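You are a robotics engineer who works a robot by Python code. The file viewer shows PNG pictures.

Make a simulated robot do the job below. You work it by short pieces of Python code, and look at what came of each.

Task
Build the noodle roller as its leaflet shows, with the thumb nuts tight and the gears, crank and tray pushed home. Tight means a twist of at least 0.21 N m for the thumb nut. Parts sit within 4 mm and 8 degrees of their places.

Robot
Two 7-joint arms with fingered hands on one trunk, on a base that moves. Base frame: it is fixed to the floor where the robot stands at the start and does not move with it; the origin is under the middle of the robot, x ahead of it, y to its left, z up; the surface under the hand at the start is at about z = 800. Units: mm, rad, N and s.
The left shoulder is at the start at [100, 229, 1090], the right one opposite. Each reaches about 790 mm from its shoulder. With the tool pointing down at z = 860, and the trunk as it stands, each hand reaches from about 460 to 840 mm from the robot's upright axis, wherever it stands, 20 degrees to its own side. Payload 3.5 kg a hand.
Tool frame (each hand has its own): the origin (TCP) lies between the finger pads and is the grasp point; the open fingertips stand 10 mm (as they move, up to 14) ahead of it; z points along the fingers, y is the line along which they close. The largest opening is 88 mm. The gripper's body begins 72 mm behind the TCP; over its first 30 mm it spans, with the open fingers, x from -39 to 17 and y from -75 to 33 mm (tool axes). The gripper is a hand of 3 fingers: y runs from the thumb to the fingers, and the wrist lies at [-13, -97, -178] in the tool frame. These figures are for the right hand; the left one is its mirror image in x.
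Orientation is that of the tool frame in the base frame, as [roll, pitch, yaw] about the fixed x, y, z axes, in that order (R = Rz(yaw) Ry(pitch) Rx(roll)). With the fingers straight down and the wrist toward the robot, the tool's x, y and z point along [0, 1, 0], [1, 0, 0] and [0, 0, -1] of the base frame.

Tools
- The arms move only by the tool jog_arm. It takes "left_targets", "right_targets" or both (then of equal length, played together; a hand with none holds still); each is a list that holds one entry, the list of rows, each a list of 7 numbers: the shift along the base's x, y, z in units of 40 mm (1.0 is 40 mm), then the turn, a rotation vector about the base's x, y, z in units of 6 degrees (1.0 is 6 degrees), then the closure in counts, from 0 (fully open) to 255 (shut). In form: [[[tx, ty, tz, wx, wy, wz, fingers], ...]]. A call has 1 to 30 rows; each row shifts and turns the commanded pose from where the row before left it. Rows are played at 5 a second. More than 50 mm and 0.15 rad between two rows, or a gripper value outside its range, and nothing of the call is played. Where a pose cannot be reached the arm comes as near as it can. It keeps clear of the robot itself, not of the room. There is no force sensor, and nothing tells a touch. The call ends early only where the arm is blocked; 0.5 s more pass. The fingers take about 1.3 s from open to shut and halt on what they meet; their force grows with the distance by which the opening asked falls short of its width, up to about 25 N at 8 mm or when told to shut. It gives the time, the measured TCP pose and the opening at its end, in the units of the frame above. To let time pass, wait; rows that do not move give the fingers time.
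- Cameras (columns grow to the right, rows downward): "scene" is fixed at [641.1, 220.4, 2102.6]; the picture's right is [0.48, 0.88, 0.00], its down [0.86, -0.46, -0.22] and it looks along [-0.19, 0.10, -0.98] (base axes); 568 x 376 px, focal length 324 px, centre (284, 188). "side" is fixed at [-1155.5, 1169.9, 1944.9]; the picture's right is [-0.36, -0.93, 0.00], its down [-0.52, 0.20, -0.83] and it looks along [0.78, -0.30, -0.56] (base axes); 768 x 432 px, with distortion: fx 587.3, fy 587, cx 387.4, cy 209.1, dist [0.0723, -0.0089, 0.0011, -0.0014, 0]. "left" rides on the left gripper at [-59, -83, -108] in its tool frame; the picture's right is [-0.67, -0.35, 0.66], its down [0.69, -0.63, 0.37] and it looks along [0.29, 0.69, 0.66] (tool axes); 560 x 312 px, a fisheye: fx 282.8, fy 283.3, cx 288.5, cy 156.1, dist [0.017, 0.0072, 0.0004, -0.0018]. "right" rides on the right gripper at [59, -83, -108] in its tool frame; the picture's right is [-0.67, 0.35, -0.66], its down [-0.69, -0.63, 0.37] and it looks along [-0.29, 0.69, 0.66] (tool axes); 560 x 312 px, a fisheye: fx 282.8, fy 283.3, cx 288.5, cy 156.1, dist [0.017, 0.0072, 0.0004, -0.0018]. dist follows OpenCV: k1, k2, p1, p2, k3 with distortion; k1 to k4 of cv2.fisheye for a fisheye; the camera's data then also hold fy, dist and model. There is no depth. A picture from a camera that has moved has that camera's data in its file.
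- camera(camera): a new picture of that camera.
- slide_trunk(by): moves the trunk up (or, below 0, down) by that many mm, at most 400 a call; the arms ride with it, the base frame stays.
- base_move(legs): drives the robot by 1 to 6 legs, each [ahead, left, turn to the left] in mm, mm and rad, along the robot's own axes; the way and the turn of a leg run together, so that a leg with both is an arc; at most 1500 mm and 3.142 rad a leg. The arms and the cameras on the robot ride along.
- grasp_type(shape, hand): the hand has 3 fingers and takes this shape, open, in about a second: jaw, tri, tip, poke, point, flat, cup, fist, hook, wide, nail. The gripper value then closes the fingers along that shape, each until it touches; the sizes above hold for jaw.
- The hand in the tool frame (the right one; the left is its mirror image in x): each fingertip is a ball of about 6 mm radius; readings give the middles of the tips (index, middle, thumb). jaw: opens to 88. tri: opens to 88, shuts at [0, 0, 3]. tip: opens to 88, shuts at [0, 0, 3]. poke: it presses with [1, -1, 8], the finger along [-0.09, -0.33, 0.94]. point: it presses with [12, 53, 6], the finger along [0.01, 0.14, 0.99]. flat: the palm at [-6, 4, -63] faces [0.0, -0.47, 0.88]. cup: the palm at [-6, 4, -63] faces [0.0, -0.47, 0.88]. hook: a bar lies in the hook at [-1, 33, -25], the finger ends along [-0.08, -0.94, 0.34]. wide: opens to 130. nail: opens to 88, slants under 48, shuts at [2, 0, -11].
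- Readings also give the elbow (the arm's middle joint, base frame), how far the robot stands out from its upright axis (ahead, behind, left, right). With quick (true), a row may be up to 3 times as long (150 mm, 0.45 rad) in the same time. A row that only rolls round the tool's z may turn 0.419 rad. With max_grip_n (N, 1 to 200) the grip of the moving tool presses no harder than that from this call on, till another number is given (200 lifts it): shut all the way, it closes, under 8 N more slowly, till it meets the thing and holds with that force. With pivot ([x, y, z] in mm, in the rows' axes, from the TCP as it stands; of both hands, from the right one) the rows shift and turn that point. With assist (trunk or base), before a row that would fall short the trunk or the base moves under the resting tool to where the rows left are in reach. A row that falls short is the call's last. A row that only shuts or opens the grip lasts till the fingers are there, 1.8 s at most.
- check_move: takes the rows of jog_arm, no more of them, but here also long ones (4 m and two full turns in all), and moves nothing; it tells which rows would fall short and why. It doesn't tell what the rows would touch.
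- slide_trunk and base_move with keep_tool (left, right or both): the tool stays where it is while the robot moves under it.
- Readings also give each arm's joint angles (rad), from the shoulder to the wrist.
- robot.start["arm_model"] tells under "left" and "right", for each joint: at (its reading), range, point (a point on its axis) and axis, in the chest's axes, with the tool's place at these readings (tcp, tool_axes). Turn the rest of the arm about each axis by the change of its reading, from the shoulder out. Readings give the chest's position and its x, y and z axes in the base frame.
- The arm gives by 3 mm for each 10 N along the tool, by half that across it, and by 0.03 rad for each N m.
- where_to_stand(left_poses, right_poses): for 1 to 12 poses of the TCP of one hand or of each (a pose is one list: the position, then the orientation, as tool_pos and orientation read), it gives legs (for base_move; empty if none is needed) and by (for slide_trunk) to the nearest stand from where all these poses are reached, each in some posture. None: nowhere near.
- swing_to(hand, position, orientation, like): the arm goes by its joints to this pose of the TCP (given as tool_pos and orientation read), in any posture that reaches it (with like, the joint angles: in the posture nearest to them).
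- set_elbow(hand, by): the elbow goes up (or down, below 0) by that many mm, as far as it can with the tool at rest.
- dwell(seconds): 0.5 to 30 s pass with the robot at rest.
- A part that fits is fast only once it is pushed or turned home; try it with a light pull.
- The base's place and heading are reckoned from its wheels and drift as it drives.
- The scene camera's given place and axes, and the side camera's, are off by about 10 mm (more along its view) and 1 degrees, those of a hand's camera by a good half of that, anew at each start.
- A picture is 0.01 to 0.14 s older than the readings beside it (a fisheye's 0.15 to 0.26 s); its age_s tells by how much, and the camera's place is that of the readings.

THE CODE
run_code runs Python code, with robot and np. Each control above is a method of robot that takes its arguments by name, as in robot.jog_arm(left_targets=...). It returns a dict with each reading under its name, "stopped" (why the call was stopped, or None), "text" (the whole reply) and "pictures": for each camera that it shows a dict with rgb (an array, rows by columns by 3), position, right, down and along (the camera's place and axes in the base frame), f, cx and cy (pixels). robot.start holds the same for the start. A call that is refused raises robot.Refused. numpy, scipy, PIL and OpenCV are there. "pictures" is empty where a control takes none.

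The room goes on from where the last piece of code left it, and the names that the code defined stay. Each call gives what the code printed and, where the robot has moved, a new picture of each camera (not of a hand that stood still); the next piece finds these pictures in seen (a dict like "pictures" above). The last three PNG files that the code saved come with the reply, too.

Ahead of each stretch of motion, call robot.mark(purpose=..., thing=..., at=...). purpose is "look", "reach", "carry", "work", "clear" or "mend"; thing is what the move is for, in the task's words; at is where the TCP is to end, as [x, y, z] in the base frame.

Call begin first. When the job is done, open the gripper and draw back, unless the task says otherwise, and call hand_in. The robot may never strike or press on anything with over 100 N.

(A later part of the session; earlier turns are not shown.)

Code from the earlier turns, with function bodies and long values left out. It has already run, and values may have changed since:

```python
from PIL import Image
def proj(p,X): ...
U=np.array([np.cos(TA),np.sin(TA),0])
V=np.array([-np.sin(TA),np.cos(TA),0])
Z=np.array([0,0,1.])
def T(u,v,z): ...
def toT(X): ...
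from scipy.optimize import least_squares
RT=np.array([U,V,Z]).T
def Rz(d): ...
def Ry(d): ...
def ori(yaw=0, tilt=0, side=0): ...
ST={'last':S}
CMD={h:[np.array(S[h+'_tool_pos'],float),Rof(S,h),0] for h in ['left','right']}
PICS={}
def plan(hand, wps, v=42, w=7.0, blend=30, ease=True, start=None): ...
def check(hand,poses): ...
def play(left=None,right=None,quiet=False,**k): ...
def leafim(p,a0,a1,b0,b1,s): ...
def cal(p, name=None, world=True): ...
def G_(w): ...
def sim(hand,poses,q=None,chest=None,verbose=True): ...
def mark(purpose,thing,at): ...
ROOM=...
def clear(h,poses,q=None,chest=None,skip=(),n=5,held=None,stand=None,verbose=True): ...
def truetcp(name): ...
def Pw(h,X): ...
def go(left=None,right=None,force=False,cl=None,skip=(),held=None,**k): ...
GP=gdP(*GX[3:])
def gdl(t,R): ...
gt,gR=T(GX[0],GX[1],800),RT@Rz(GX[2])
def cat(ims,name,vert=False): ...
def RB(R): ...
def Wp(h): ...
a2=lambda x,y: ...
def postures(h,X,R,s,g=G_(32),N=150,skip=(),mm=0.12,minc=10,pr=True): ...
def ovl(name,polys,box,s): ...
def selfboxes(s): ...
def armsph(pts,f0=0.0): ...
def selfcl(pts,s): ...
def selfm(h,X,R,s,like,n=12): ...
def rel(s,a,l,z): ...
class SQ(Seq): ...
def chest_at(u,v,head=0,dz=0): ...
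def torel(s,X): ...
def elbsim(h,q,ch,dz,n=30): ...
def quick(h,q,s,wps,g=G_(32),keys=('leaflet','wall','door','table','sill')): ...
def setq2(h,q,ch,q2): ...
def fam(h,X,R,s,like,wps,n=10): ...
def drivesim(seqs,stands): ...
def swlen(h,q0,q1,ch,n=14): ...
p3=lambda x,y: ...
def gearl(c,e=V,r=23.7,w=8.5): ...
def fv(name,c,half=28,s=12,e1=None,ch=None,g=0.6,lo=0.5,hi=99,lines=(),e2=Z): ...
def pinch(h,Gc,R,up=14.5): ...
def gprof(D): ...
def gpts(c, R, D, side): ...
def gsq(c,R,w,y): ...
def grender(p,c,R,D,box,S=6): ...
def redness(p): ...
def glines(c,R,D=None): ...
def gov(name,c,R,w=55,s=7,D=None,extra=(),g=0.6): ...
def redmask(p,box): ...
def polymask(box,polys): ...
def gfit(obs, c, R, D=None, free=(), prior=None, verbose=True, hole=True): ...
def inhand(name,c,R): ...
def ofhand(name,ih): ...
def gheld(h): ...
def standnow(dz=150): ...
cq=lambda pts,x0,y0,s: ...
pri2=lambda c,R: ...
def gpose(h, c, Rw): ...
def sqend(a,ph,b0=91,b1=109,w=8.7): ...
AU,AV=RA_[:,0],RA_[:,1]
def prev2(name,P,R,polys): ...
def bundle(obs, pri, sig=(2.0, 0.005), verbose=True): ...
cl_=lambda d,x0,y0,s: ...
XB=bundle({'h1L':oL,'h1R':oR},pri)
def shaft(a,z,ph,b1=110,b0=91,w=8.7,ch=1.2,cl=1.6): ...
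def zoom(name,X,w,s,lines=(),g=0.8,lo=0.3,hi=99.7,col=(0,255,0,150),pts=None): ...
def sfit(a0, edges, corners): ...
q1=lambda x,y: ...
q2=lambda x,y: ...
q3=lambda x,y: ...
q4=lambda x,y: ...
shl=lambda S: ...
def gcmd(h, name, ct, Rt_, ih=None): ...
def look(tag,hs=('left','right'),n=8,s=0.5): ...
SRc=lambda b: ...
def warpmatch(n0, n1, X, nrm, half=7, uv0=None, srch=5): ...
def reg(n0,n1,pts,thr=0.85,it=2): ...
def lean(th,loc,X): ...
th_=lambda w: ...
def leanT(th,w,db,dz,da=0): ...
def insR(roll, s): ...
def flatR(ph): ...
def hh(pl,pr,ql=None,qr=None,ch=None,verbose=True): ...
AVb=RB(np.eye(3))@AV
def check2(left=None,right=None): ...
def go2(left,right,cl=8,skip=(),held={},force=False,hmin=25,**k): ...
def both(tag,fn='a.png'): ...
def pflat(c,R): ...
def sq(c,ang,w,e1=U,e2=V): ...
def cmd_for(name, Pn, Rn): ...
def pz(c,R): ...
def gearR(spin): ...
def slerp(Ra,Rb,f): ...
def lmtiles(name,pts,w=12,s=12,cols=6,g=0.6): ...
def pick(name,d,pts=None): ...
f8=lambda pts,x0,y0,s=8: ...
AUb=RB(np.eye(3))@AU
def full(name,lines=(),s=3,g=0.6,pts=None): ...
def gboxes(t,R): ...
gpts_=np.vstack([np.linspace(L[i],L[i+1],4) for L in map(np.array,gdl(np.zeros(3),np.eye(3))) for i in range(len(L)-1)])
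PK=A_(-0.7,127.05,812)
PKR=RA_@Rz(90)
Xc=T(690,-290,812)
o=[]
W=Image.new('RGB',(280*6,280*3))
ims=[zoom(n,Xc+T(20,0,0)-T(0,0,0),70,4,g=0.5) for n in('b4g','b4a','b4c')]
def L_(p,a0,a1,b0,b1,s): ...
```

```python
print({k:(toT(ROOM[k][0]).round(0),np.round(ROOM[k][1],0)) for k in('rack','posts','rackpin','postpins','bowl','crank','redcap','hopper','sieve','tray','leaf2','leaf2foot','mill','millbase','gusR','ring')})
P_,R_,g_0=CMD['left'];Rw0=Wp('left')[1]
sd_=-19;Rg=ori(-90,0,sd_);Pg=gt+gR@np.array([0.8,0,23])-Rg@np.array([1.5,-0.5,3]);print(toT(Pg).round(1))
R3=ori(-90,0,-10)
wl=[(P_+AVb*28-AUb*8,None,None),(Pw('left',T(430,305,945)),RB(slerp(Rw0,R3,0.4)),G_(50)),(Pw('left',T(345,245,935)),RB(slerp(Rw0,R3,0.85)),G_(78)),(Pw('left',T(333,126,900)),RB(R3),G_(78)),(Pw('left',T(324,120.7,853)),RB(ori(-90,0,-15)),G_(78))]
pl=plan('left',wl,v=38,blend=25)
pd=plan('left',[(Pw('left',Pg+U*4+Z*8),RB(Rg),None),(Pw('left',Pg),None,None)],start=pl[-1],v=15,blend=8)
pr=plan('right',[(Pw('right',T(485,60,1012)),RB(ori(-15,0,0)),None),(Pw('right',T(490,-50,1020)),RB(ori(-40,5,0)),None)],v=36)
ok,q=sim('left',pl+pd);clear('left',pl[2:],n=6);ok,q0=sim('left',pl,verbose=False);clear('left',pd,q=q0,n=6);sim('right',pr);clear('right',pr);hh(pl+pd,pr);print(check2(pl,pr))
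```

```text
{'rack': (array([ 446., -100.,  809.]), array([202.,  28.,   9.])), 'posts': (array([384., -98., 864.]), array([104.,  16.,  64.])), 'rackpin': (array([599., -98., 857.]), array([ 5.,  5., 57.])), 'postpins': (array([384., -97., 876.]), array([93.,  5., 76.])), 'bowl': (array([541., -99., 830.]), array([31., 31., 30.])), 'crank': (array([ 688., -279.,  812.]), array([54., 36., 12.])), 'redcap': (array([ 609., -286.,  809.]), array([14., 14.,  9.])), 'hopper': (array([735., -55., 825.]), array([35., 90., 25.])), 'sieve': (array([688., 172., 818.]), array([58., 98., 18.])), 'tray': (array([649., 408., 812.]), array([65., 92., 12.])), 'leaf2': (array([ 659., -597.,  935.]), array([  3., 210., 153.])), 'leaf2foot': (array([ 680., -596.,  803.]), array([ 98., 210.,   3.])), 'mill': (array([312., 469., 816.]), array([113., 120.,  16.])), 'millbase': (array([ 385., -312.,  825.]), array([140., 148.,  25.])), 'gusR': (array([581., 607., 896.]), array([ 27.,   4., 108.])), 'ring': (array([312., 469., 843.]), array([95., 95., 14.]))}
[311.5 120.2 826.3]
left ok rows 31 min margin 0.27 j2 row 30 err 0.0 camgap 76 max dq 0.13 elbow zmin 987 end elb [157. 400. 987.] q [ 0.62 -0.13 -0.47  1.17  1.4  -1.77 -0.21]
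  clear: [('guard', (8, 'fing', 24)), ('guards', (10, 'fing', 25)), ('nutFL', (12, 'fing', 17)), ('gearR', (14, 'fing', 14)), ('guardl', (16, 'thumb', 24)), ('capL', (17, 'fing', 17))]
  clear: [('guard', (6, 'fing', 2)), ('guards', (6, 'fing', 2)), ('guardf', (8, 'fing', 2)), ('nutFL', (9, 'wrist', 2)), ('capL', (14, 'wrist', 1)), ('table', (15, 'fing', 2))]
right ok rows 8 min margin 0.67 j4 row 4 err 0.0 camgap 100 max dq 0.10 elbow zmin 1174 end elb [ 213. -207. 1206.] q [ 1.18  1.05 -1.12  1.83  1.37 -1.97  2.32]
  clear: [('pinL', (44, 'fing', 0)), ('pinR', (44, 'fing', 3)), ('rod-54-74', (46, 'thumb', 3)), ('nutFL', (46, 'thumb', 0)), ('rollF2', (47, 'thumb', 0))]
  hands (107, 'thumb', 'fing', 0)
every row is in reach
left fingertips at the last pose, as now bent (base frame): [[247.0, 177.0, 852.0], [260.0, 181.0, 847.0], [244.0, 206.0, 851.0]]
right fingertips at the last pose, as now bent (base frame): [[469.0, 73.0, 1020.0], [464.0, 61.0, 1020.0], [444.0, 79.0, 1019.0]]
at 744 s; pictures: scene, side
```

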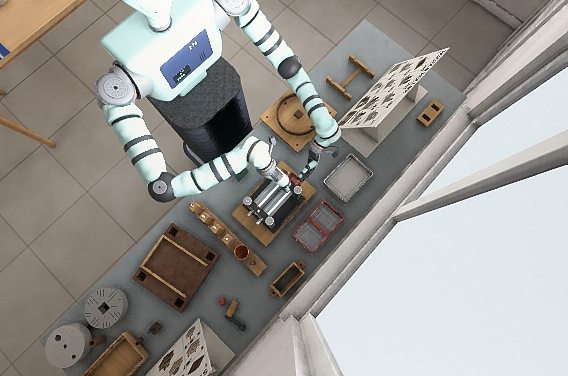

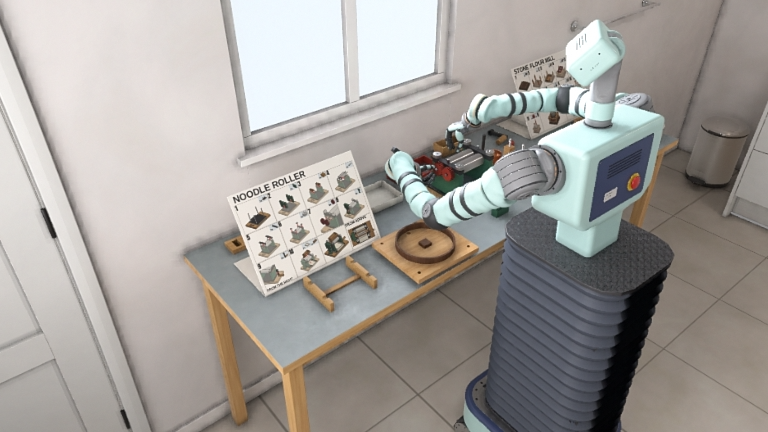

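```python
wl=[(P_+AVb*30-AUb*8,None,None),(Pw('left',T(428,316,948)),RB(slerp(Rw0,R3,0.4)),G_(50)),(Pw('left',T(348,262,942)),RB(slerp(Rw0,R3,0.88)),G_(78)),(Pw('left',T(342,127,905)),RB(R3),G_(78)),(Pw('left',T(330,120.7,856)),RB(ori(-90,0,-14)),G_(78))]
pl=plan('left',wl,v=32,blend=25)
clear('left',pl[2:],n=6)
mark('reach','guard',pl[-1][0])
r=go2(pl,pr,cl=-5,skip=('tips',))
look('m1');both('m1')
full('m1L',gdl(gt,gR)).save('b.png')
```

```text
clear: [('nutFL', (11, 'wrist', 27)), ('guard', (13, 'fing', 27)), ('guards', (14, 'fing', 27)), ('rod-5474', (19, 'wrist', 27)), ('capL', (20, 'wrist', 27)), ('guardl', (21, 'thumb', 26))]
left ok rows 30 min margin 0.27 j2 row 29 err 0.0 camgap 73 max dq 0.11 elbow zmin 990 end elb [163. 399. 991.] q [ 0.65 -0.14 -0.45  1.26  1.37 -1.83 -0.17]
  clear: [('nutFL', (11, 'wrist', 29)), ('guard', (13, 'fing', 29)), ('guards', (14, 'fing', 29)), ('rod-5474', (19, 'wrist', 29))]
right ok rows 8 min margin 0.67 j4 row 4 err 0.0 camgap 100 max dq 0.10 elbow zmin 1174 end elb [ 213. -207. 1206.] q [ 1.18  1.05 -1.12  1.83  1.37 -1.97  2.32]
  clear: [('pinL', (44, 'fing', 0)), ('pinR', (44, 'fing', 3)), ('rod-54-74', (46, 'thumb', 3)), ('nutFL', (46, 'thumb', 0))]
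  hands (105, 'thumb', 'fing', 0)
t 750.7 stopped None base [-142.6, 193.5, 0.274] chest [-150.9, 190.0, 1228.7]
left T [301.9 102.3 856. ] err [-0.5  0.2 -0.3] rot err [-0.05 -0.36 -0.15] w 76.9 elb [ 194.  433. 1021.] q [ 0.81  0.1  -0.81  1.3   1.59 -1.5  -0.13]
right T [ 456.3  -77.3 1020.8] err [-0.2 -3.1 -0.7] rot err [-0.14  0.1   0.15] w 14.2 elb [ 175. -224. 1212.] q [ 1.19  1.07 -1.12  1.84  1.38 -1.96  2.33]
left settled [329.3 124.  856.7] err [-0.2  1.   0.4] [-0.01 -0.37 -0.14]
at 751 s; pictures: scene, right, left, side, a.png, b.png
```

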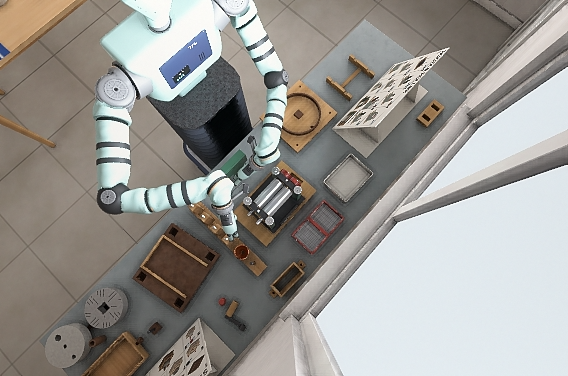

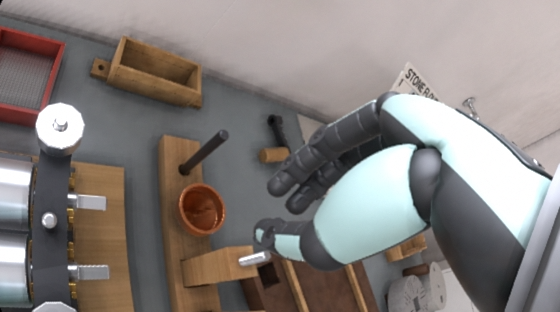

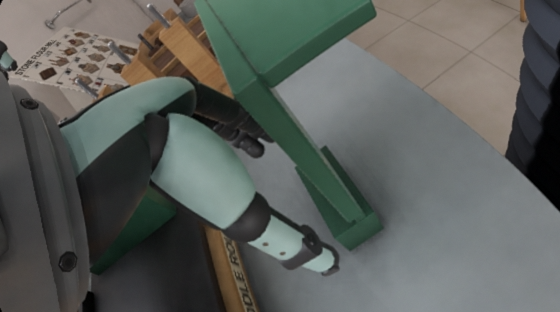

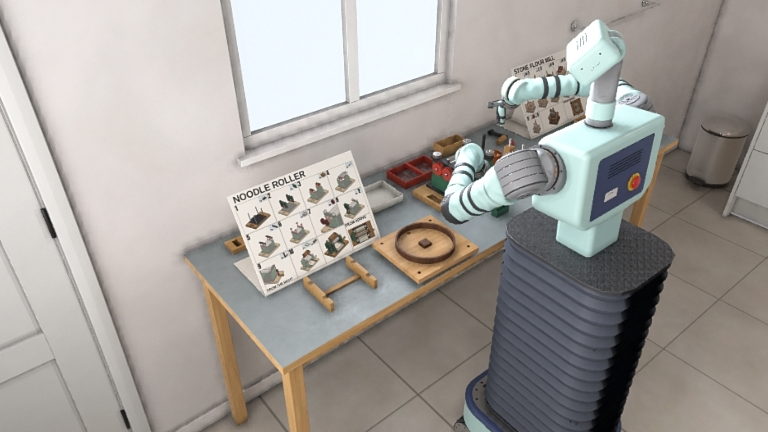

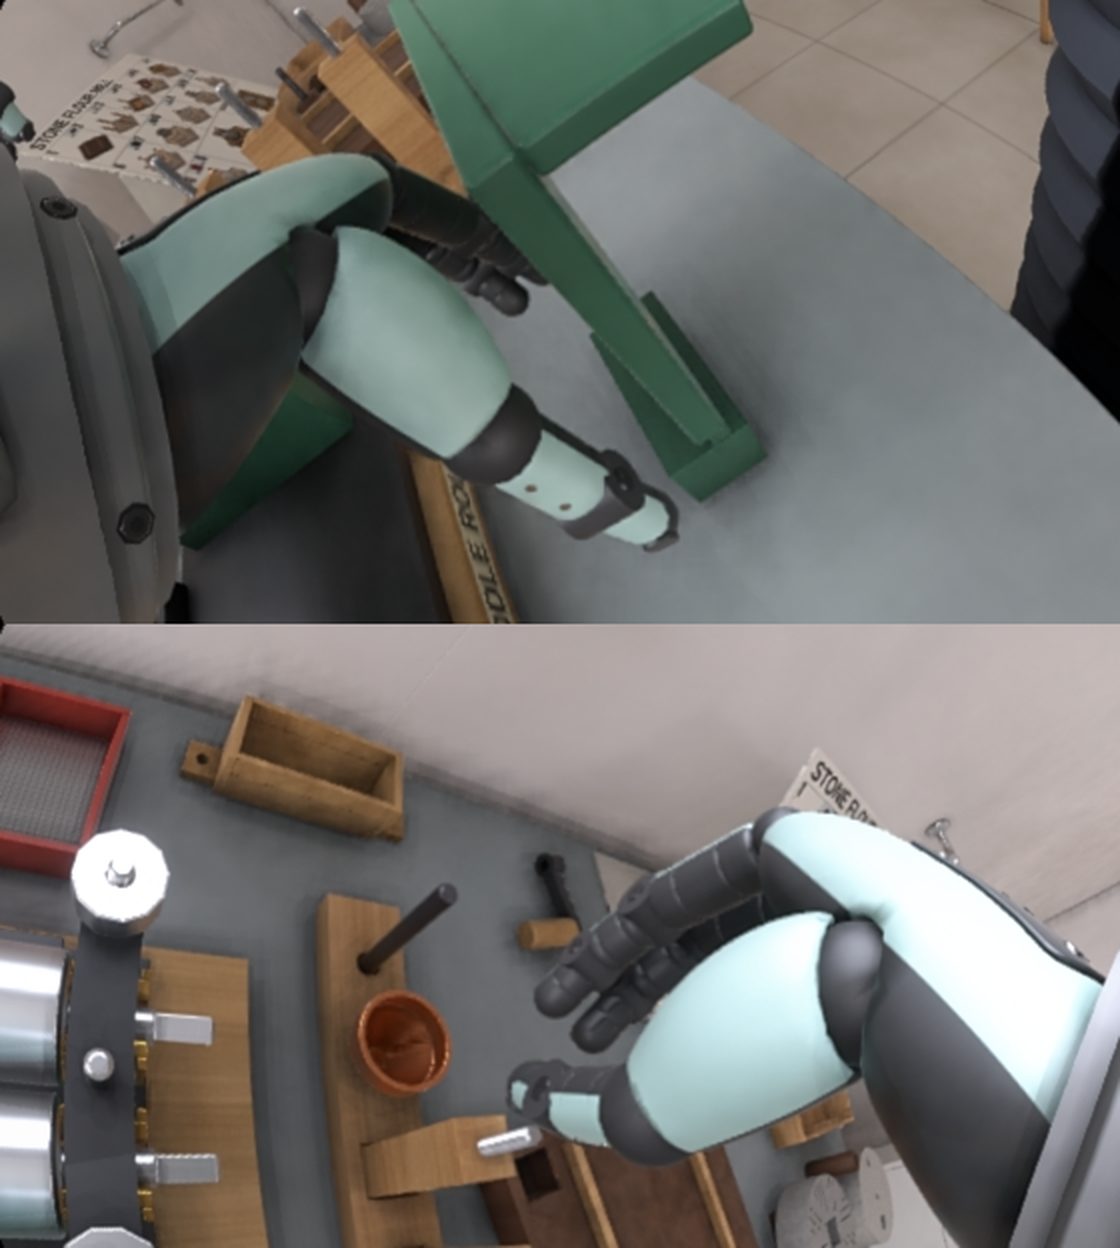

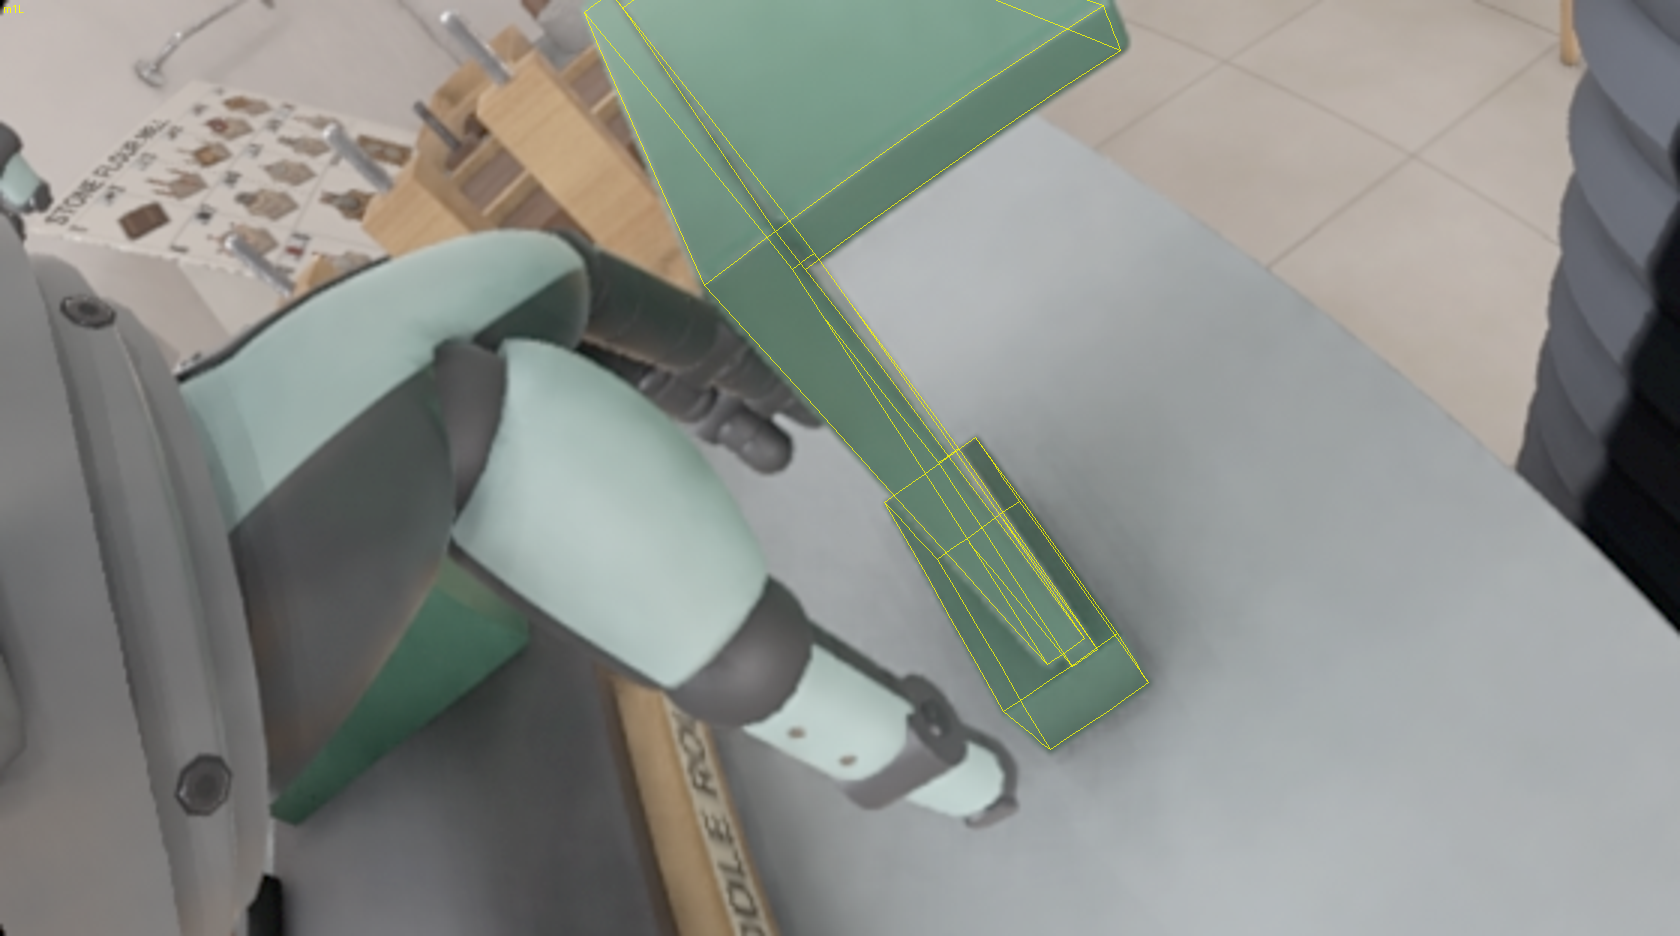

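```python
Pc,Rc=cmd_for('m1L',Pg,Rg)
pd=plan('left',[(Pc+RB(np.eye(3))@U*6+Z*9,Rc,None),(Pc,None,None)],v=11,blend=8)
mark('reach','guard',Pc)
r=go(left=pd,cl=4)
look('m2',('left',));print(toT(truetcp('m2L')[0]).round(1),ST['last']['left_fingertips'])
full('m2L',gdl(gt,gR)).save('b.png')
```

```text
left ok rows 5 min margin 0.45 j2 row 4 err 0.0 camgap 92 max dq 0.04 elbow zmin 1010 end elb [ 199.  437. 1010.] q [ 0.78  0.05 -0.81  1.16  1.63 -1.48 -0.2 ]
  clear: [('guardf', (6, 'thumb', 4)), ('nutFL', (6, 'wrist', 4)), ('guards', (6, 'thumb', 4)), ('guard', (7, 'fing', 4))]
t 752.4 stopped None base [-142.6, 193.5, 0.274] chest [-151.0, 189.8, 1228.6]
left T [284.1  99.5 825.7] err [-0.4  0.6 -0.2] rot err [-0.21 -0.23 -0.  ] w 76.9 elb [ 181.  427. 1009.] q [ 0.77  0.06 -0.81  1.18  1.63 -1.48 -0.19]
left settled [312.7 119.6 826.2] err [1.  0.3 0.3] [-0.25 -0.36  0.04]
[312.7 119.6 826.2] [[-6.2, 44.5, 3.7], [9.1, 44.7, 2.9], [0.1, -45.1, 2.1]]
at 753 s; pictures: scene, left, side, b.png
```

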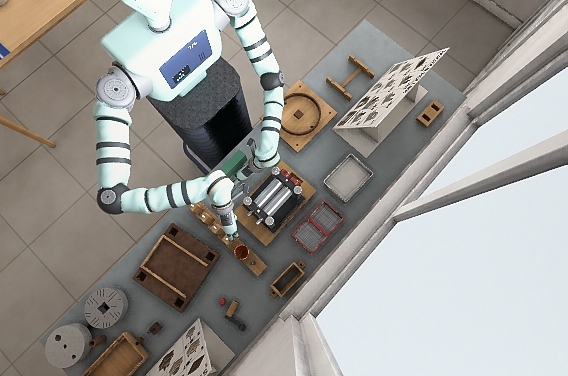

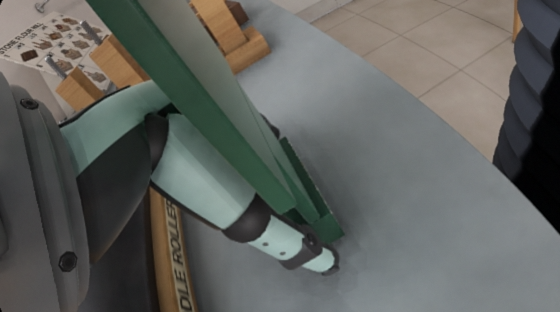

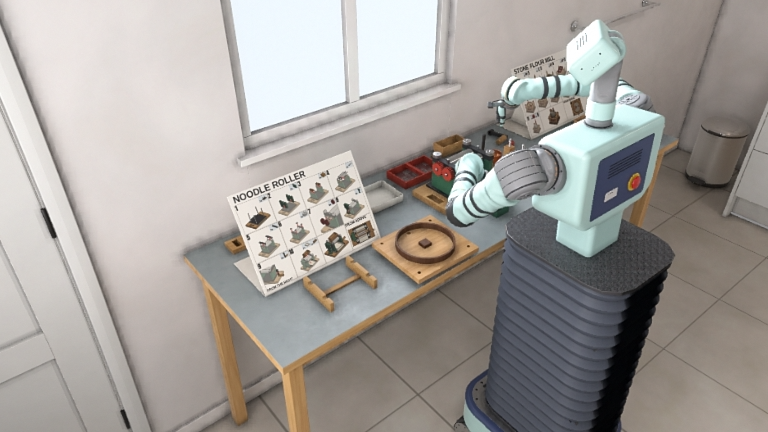

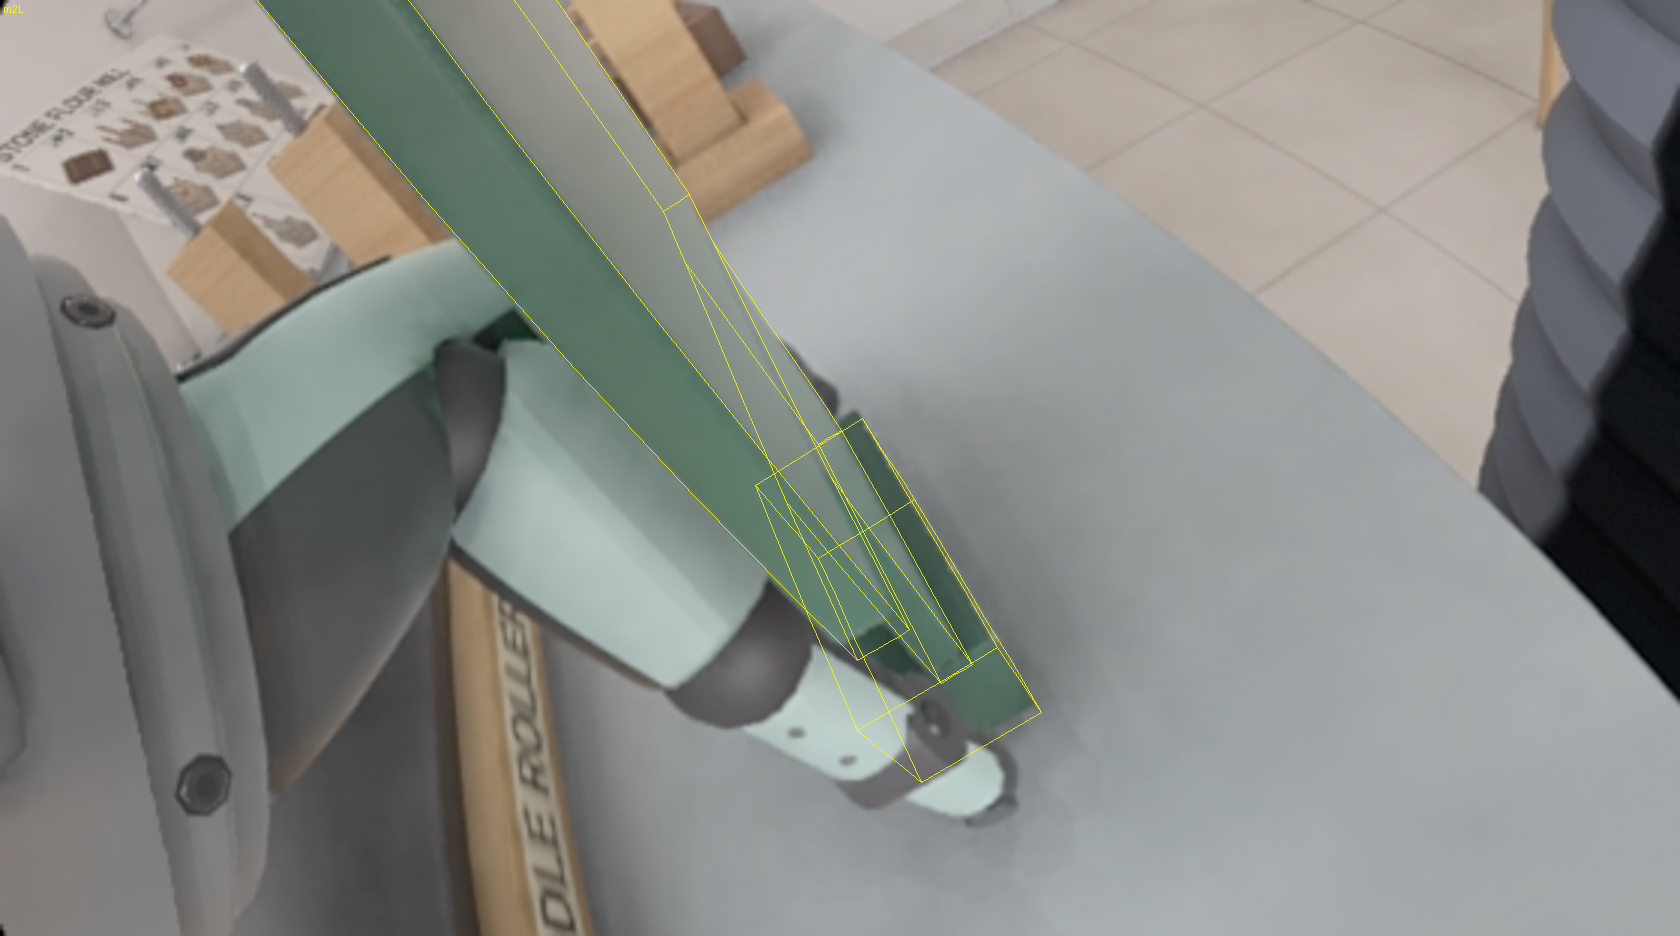

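```python
P_,R_,_=CMD['left']
ps=[(P_,R_,G_(w)) for w in (68,60,51,51)]
r=play(left=ps)
look('m3',('left',));print(toT(truetcp('m3L')[0]).round(1),ST['last']['left_width'],ST['last']['left_fingertips'])
full('m3L',gdl(gt,gR)).save('b.png')
```

```text
t 755.0 stopped None base [-142.6, 193.5, 0.274] chest [-150.8, 189.7, 1228.6]
left T [284.2  99.3 825.7] err [-0.3  0.4 -0.2] rot err [-0.21 -0.23 -0.  ] w 53.0 elb [ 180.  426. 1010.] q [ 0.77  0.06 -0.81  1.18  1.63 -1.48 -0.19]
left settled [312.7 119.4 826.3] err [1.  0.1 0.4] [-0.28 -0.37  0.06]
[312.7 119.4 826.3] 56.6 [[-5.3, 33.6, 3.4], [8.8, 33.8, 3.9], [-1.2, -34.7, 3.4]]
at 756 s; pictures: scene, left, side, b.png
```

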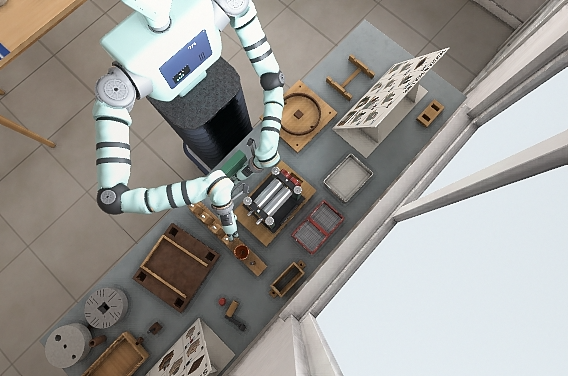

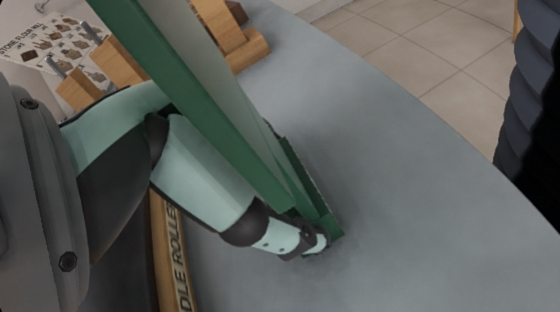

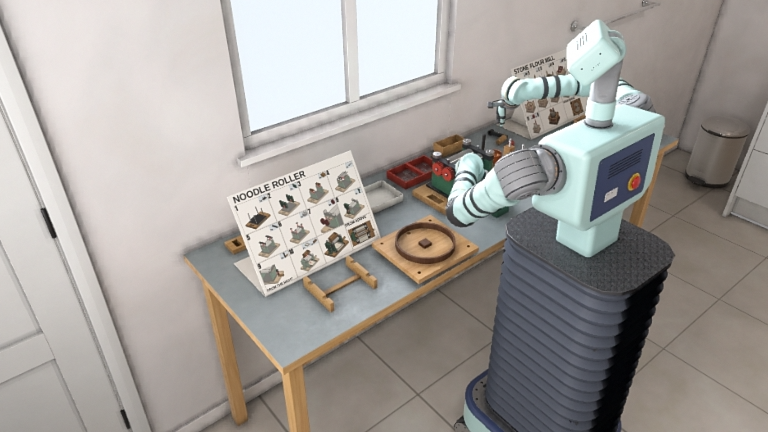

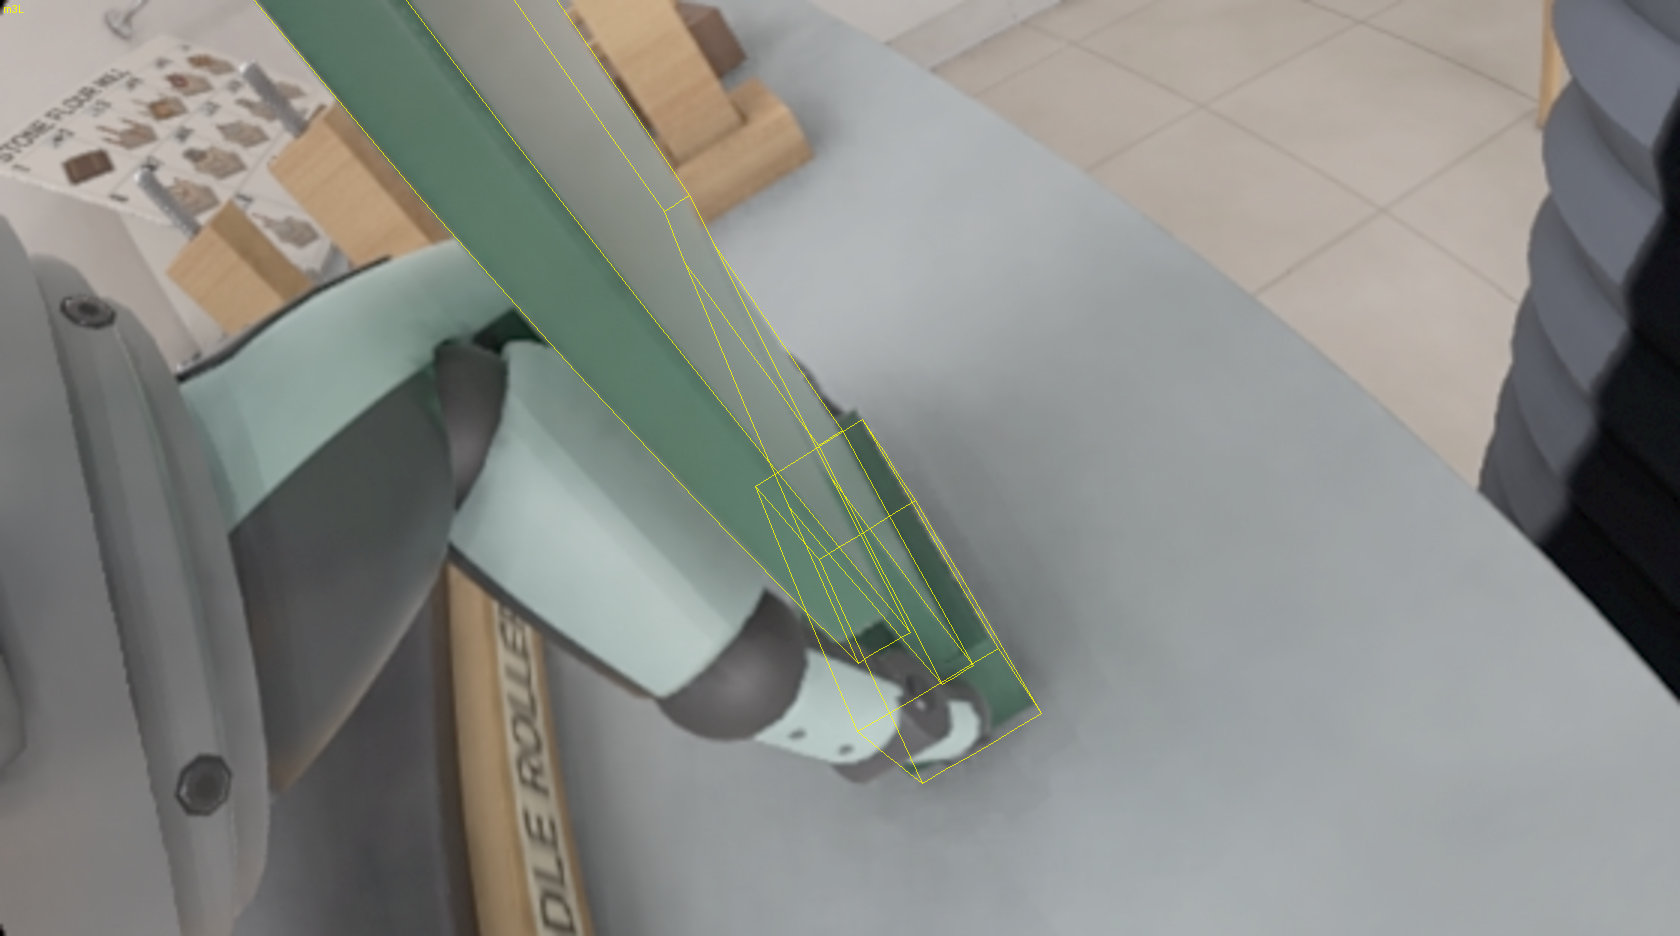

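```python
GK={k:gt+gR@GP[k] for k in('ftFR','ftFL','fbFL','fbBL','pbBL','pbFL','sbFL','pbFR')}
lmtiles('m3L',GK,w=11,s=12,cols=4).save('a.png')
ih=inhand('m3L',gt-V*1.5,gR);hp=gpts_@ih[1].T+ih[0]
Rp=PKR@ih[1].T;Pp=PK-Rp@ih[0];P_,R_,g_0=CMD['left'];Rw0=Wp('left')[1]
wl=[(P_+Z*28-RB(np.eye(3))@U*2,None,None),(Pw('left',T(318,205,885)),RB(slerp(Rw0,Rp,0.15)),None),(Pw('left',T(410,305,885)),RB(slerp(Rw0,Rp,0.75)),None),(Pw('left',Pp+Z*36+AV*22),RB(Rp),None),(Pw('left',Pp+Z*23),RB(Rp),None)]
pc=plan('left',wl,v=30,blend=25)
sim('left',pc);clear('left',pc,held=hp,skip=('guard','guardf','guards','guardl'),n=8);print(check('left',pc))
```

```text
left ok rows 17 min margin 0.48 j2 row 0 err 0.0 camgap 92 max dq 0.14 elbow zmin 979 end elb [165. 498. 982.] q [ 0.59  0.2  -0.51  1.49  0.6  -1.33  1.22]
  clear: [('wood', (2, 'held', 16)), ('tips', (10, 'held', 16)), ('nutFL', (14, 'wrist', 0)), ('gearR', (15, 'held', 16)), ('table', (16, 'held', 0)), ('nutBL', (18, 'held', 16)), ('capL', (19, 'wrist', 0)), ('rod-5474', (20, 'held', 16))]
every row is in reach
left fingertips at the last pose, as now bent (base frame): [[402.0, 374.0, 861.0], [399.0, 387.0, 855.0], [337.0, 358.0, 859.0]]
at 756 s; pictures: scene, side, a.png
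```

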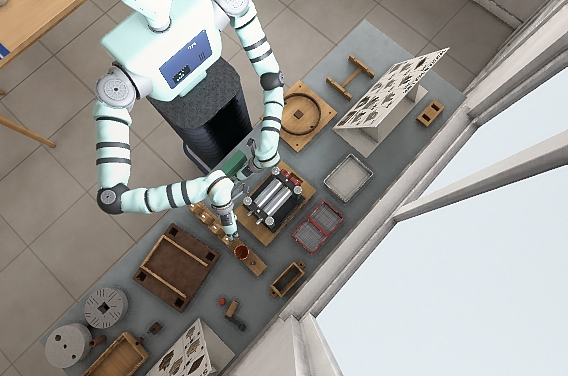

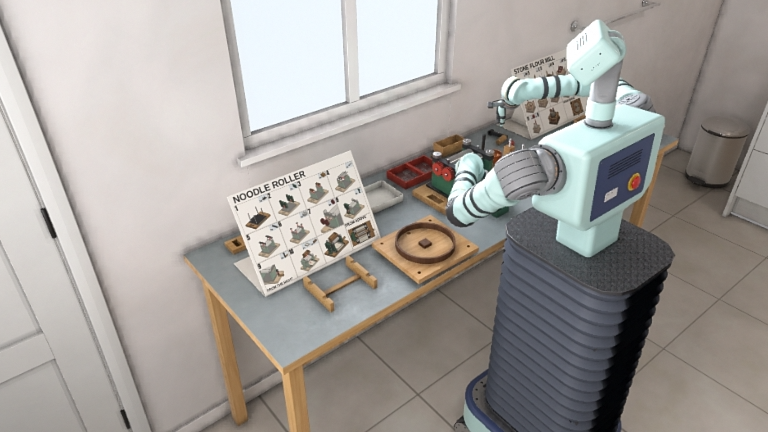

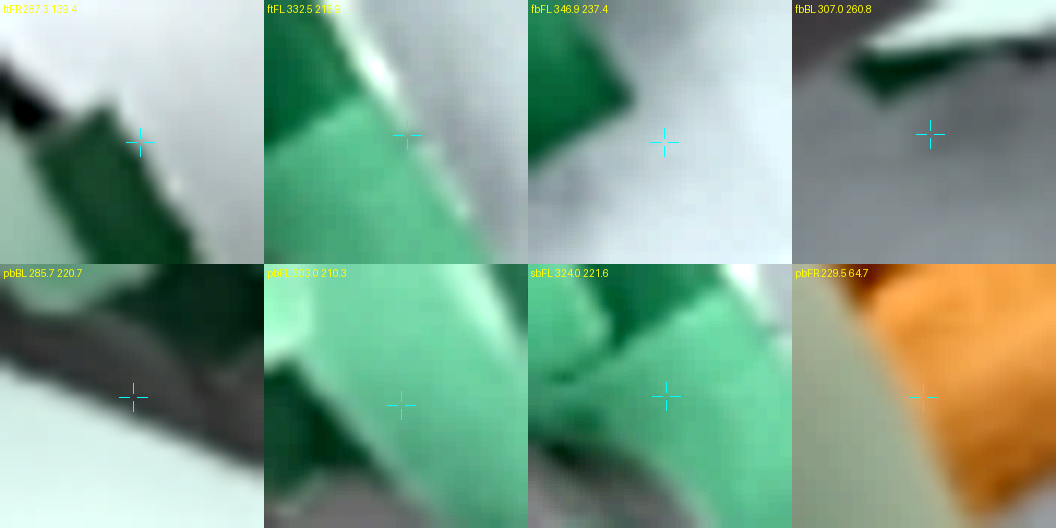

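```python
og=pick('m3L',{'ftFR':(-2.5,-3.5),'ftFL':(-2.9,-3.5),'fbFL':(-2.25,-3.5),'fbBL':(-3.8,-2.5),'sbFL':(-4,-3.7)},GK)
def rs_(x):
    t=gt+RT@x[:3];R=gR@Rz(x[3]);return np.r_[np.concatenate([(proj(cal('m3L'),t+R@GP[k])[0]-uv)/0.5 for k,uv in og.items()]),x[2]/0.7,x[3]/0.7]
s=least_squares(rs_,np.zeros(4));print(s.x.round(2),s.fun.round(1))
ih=inhand('m3L',gt+RT@s.x[:3],gR@Rz(s.x[3]));GIH=ih;hp=gpts_@ih[1].T+ih[0]
Rp=PKR@ih[1].T;Pp=PK-Rp@ih[0]
wl=[(P_+Z*28-RB(np.eye(3))@U*2,None,None),(Pw('left',T(318,205,885)),RB(slerp(Rw0,Rp,0.15)),None),(Pw('left',T(410,305,885)),RB(slerp(Rw0,Rp,0.75)),None),(Pw('left',Pp+Z*36+AV*22),RB(Rp),None),(Pw('left',Pp+Z*22),RB(Rp),None)]
ps=[(P_+Z*5,R_,g_0),(P_+Z*14,R_,g_0)]
mark('carry','guard',Pw('left',Pp))
r=play(left=ps);look('m4',('left',));print(ST['last']['left_width'])
full('m4L',gdl(*ofhand('m4L',ih))).save('b.png')
```

```text
[ 0.37 -1.88  1.36 -0.23] [ 0.3  1.  -1.2 -0.3 -1.3  1.   1.6 -1.3  0.9  0.   1.9 -0.3]
t 756.4 stopped None base [-142.6, 193.5, 0.274] chest [-150.7, 189.9, 1228.6]
left T [284.7 100.9 840.3] err [0.2 1.9 0.4] rot err [-0.1  -0.35  0.02] w 56.1 elb [ 188.  430. 1012.] q [ 0.78  0.08 -0.82  1.24  1.64 -1.5  -0.14]
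left settled [311.2 121.7 839.4] err [-0.3  2.5 -0.5] [-0.11 -0.33  0.01]
56.1
at 757 s; pictures: scene, left, side, b.png
```

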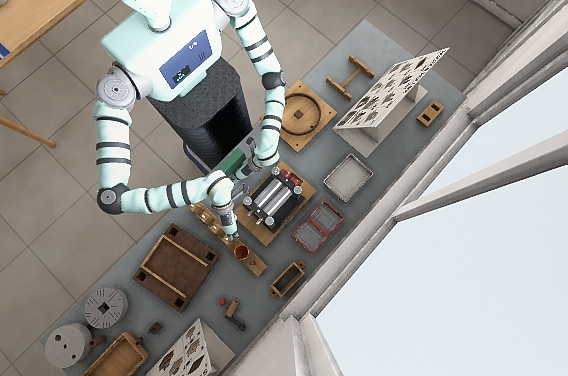

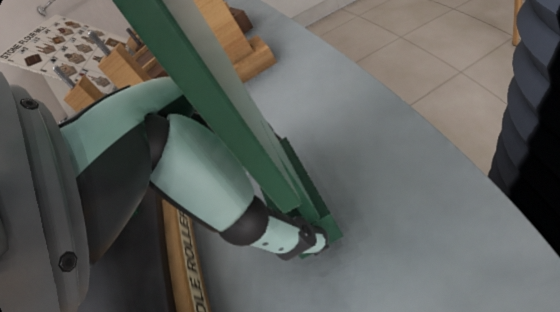

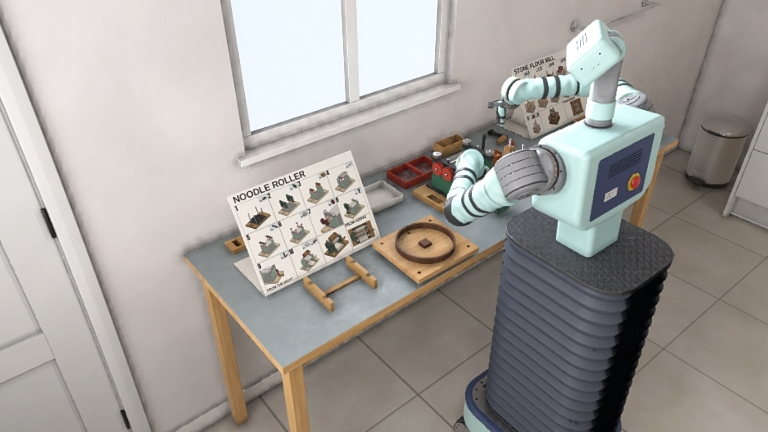

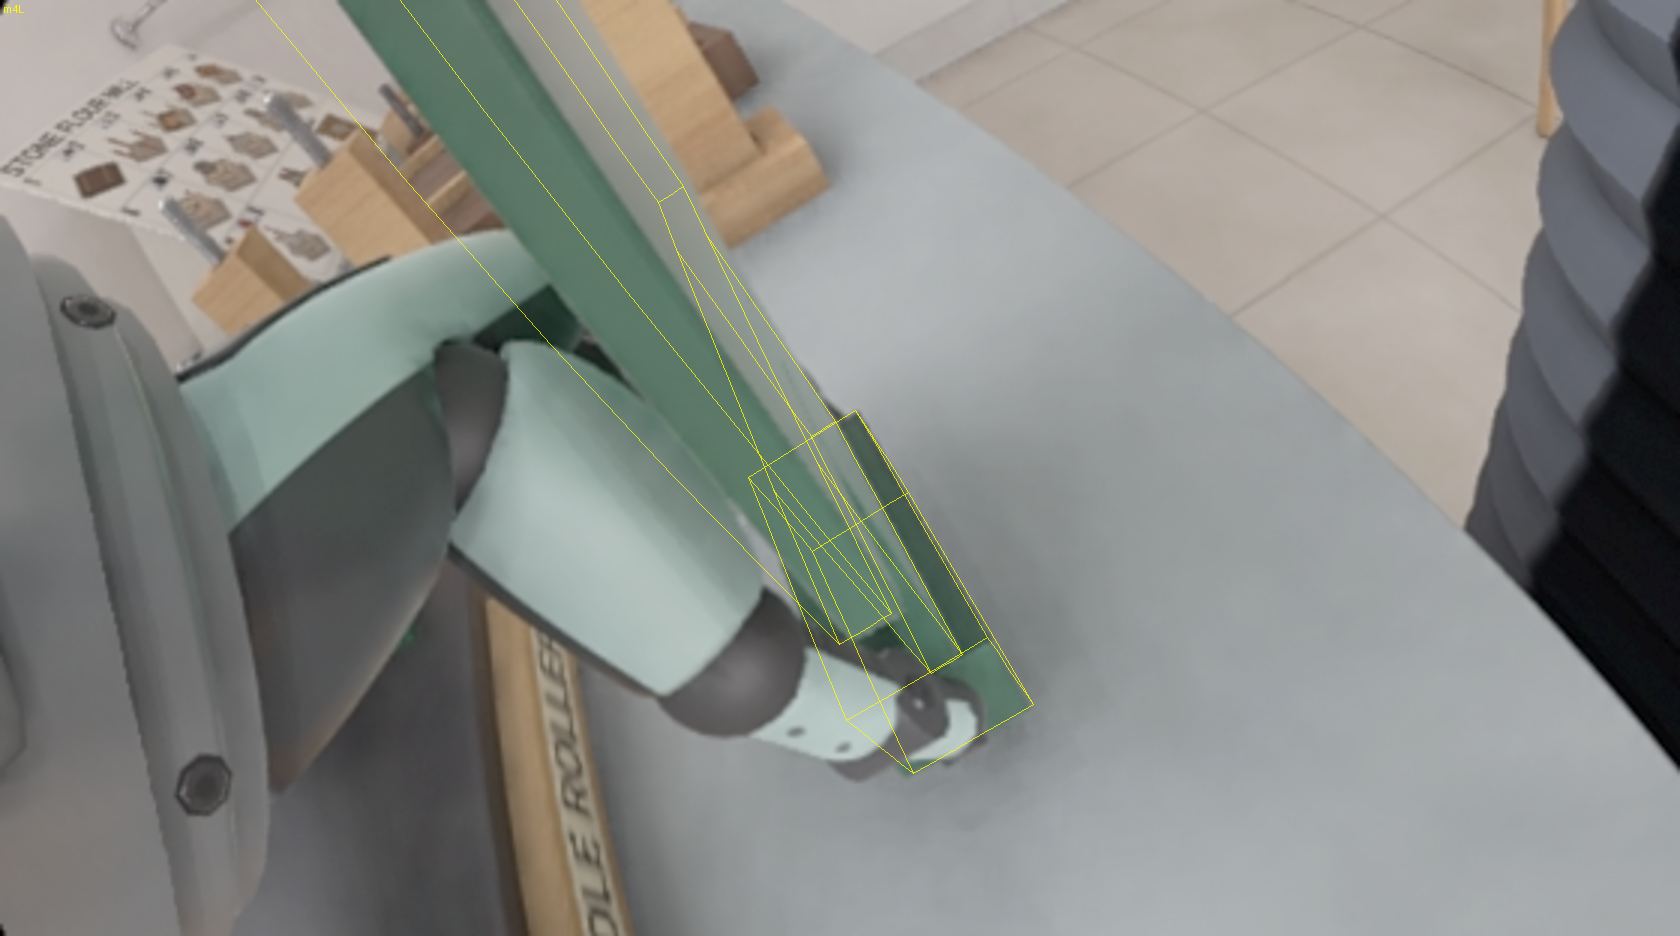

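```python
P_,R_,g_0=CMD['left'];Rw0=Wp('left')[1]
ih=(GIH[0],GIH[1]);lnR=lambda R,a:R@Ry(a)   # about the pinch line
t1=toT((lnR(Rw0,8)@ih[1])[:,2]);sg=1 if t1[0]>0 else -1;print(t1,sg)
Rp=lnR(PKR@ih[1].T,sg*1.3)
Pp=PK-(PKR@ih[1].T)@ih[0]
wl=[(P_+Z*22+RB(np.eye(3))@(V*14-U*4),RB(lnR(Rw0,sg*3)),None),(Pw('left',T(312,205,890)),RB(lnR(slerp(Rw0,Rp,0.15),sg*8)),None),(Pw('left',T(410,305,885)),RB(lnR(slerp(Rw0,Rp,0.75),sg*7)),None),(Pw('left',Pp+Z*36+AV*18),RB(lnR(Rp,sg*6)),None),(Pw('left',Pp+Z*22),RB(Rp),None)]
pc=plan('left',wl,v=30,blend=25)
r=go(left=pc,held=hp,skip=('guard','guardf','guards','guardl','wood'),cl=8)
for k in('guard','guardf','guards','guardl'): ROOM.pop(k)
look('m5',('left',));print(ST['last']['left_width'])
pkl=[[XB[k] for k in('kBL','kBR','kFR','kFL','kBL')]]
full('m5L',gdl(*ofhand('m5L',ih))+pkl,pts=XB).save('b.png')
```

```text
[-0.13267265 -0.00496548  0.99114747] -1
left ok rows 17 min margin 0.50 j2 row 0 err 0.0 camgap 91 max dq 0.14 elbow zmin 976 end elb [162. 497. 979.] q [ 0.57  0.19 -0.5   1.49  0.59 -1.31  1.2 ]
  clear: [('nutFL', (12, 'wrist', 0)), ('tips', (12, 'held', 16)), ('gearR', (17, 'held', 16)), ('capL', (19, 'wrist', 0))]
t 760.8 stopped None base [-142.6, 193.5, 0.274] chest [-150.5, 190.3, 1228.6]
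left T [467.9 229.6 860.9] err [ 0.7 -1.1  1.7] rot err [0.07 0.29 0.18] w 54.7 elb [150. 490. 981.] q [ 0.58  0.21 -0.52  1.5   0.6  -1.31  1.24]
left settled [489.3 257.4 859.4] err [-0.6  0.3  0.2] [0.04 0.17 0.08]
56.6
at 761 s; pictures: scene, left, side, b.png
```

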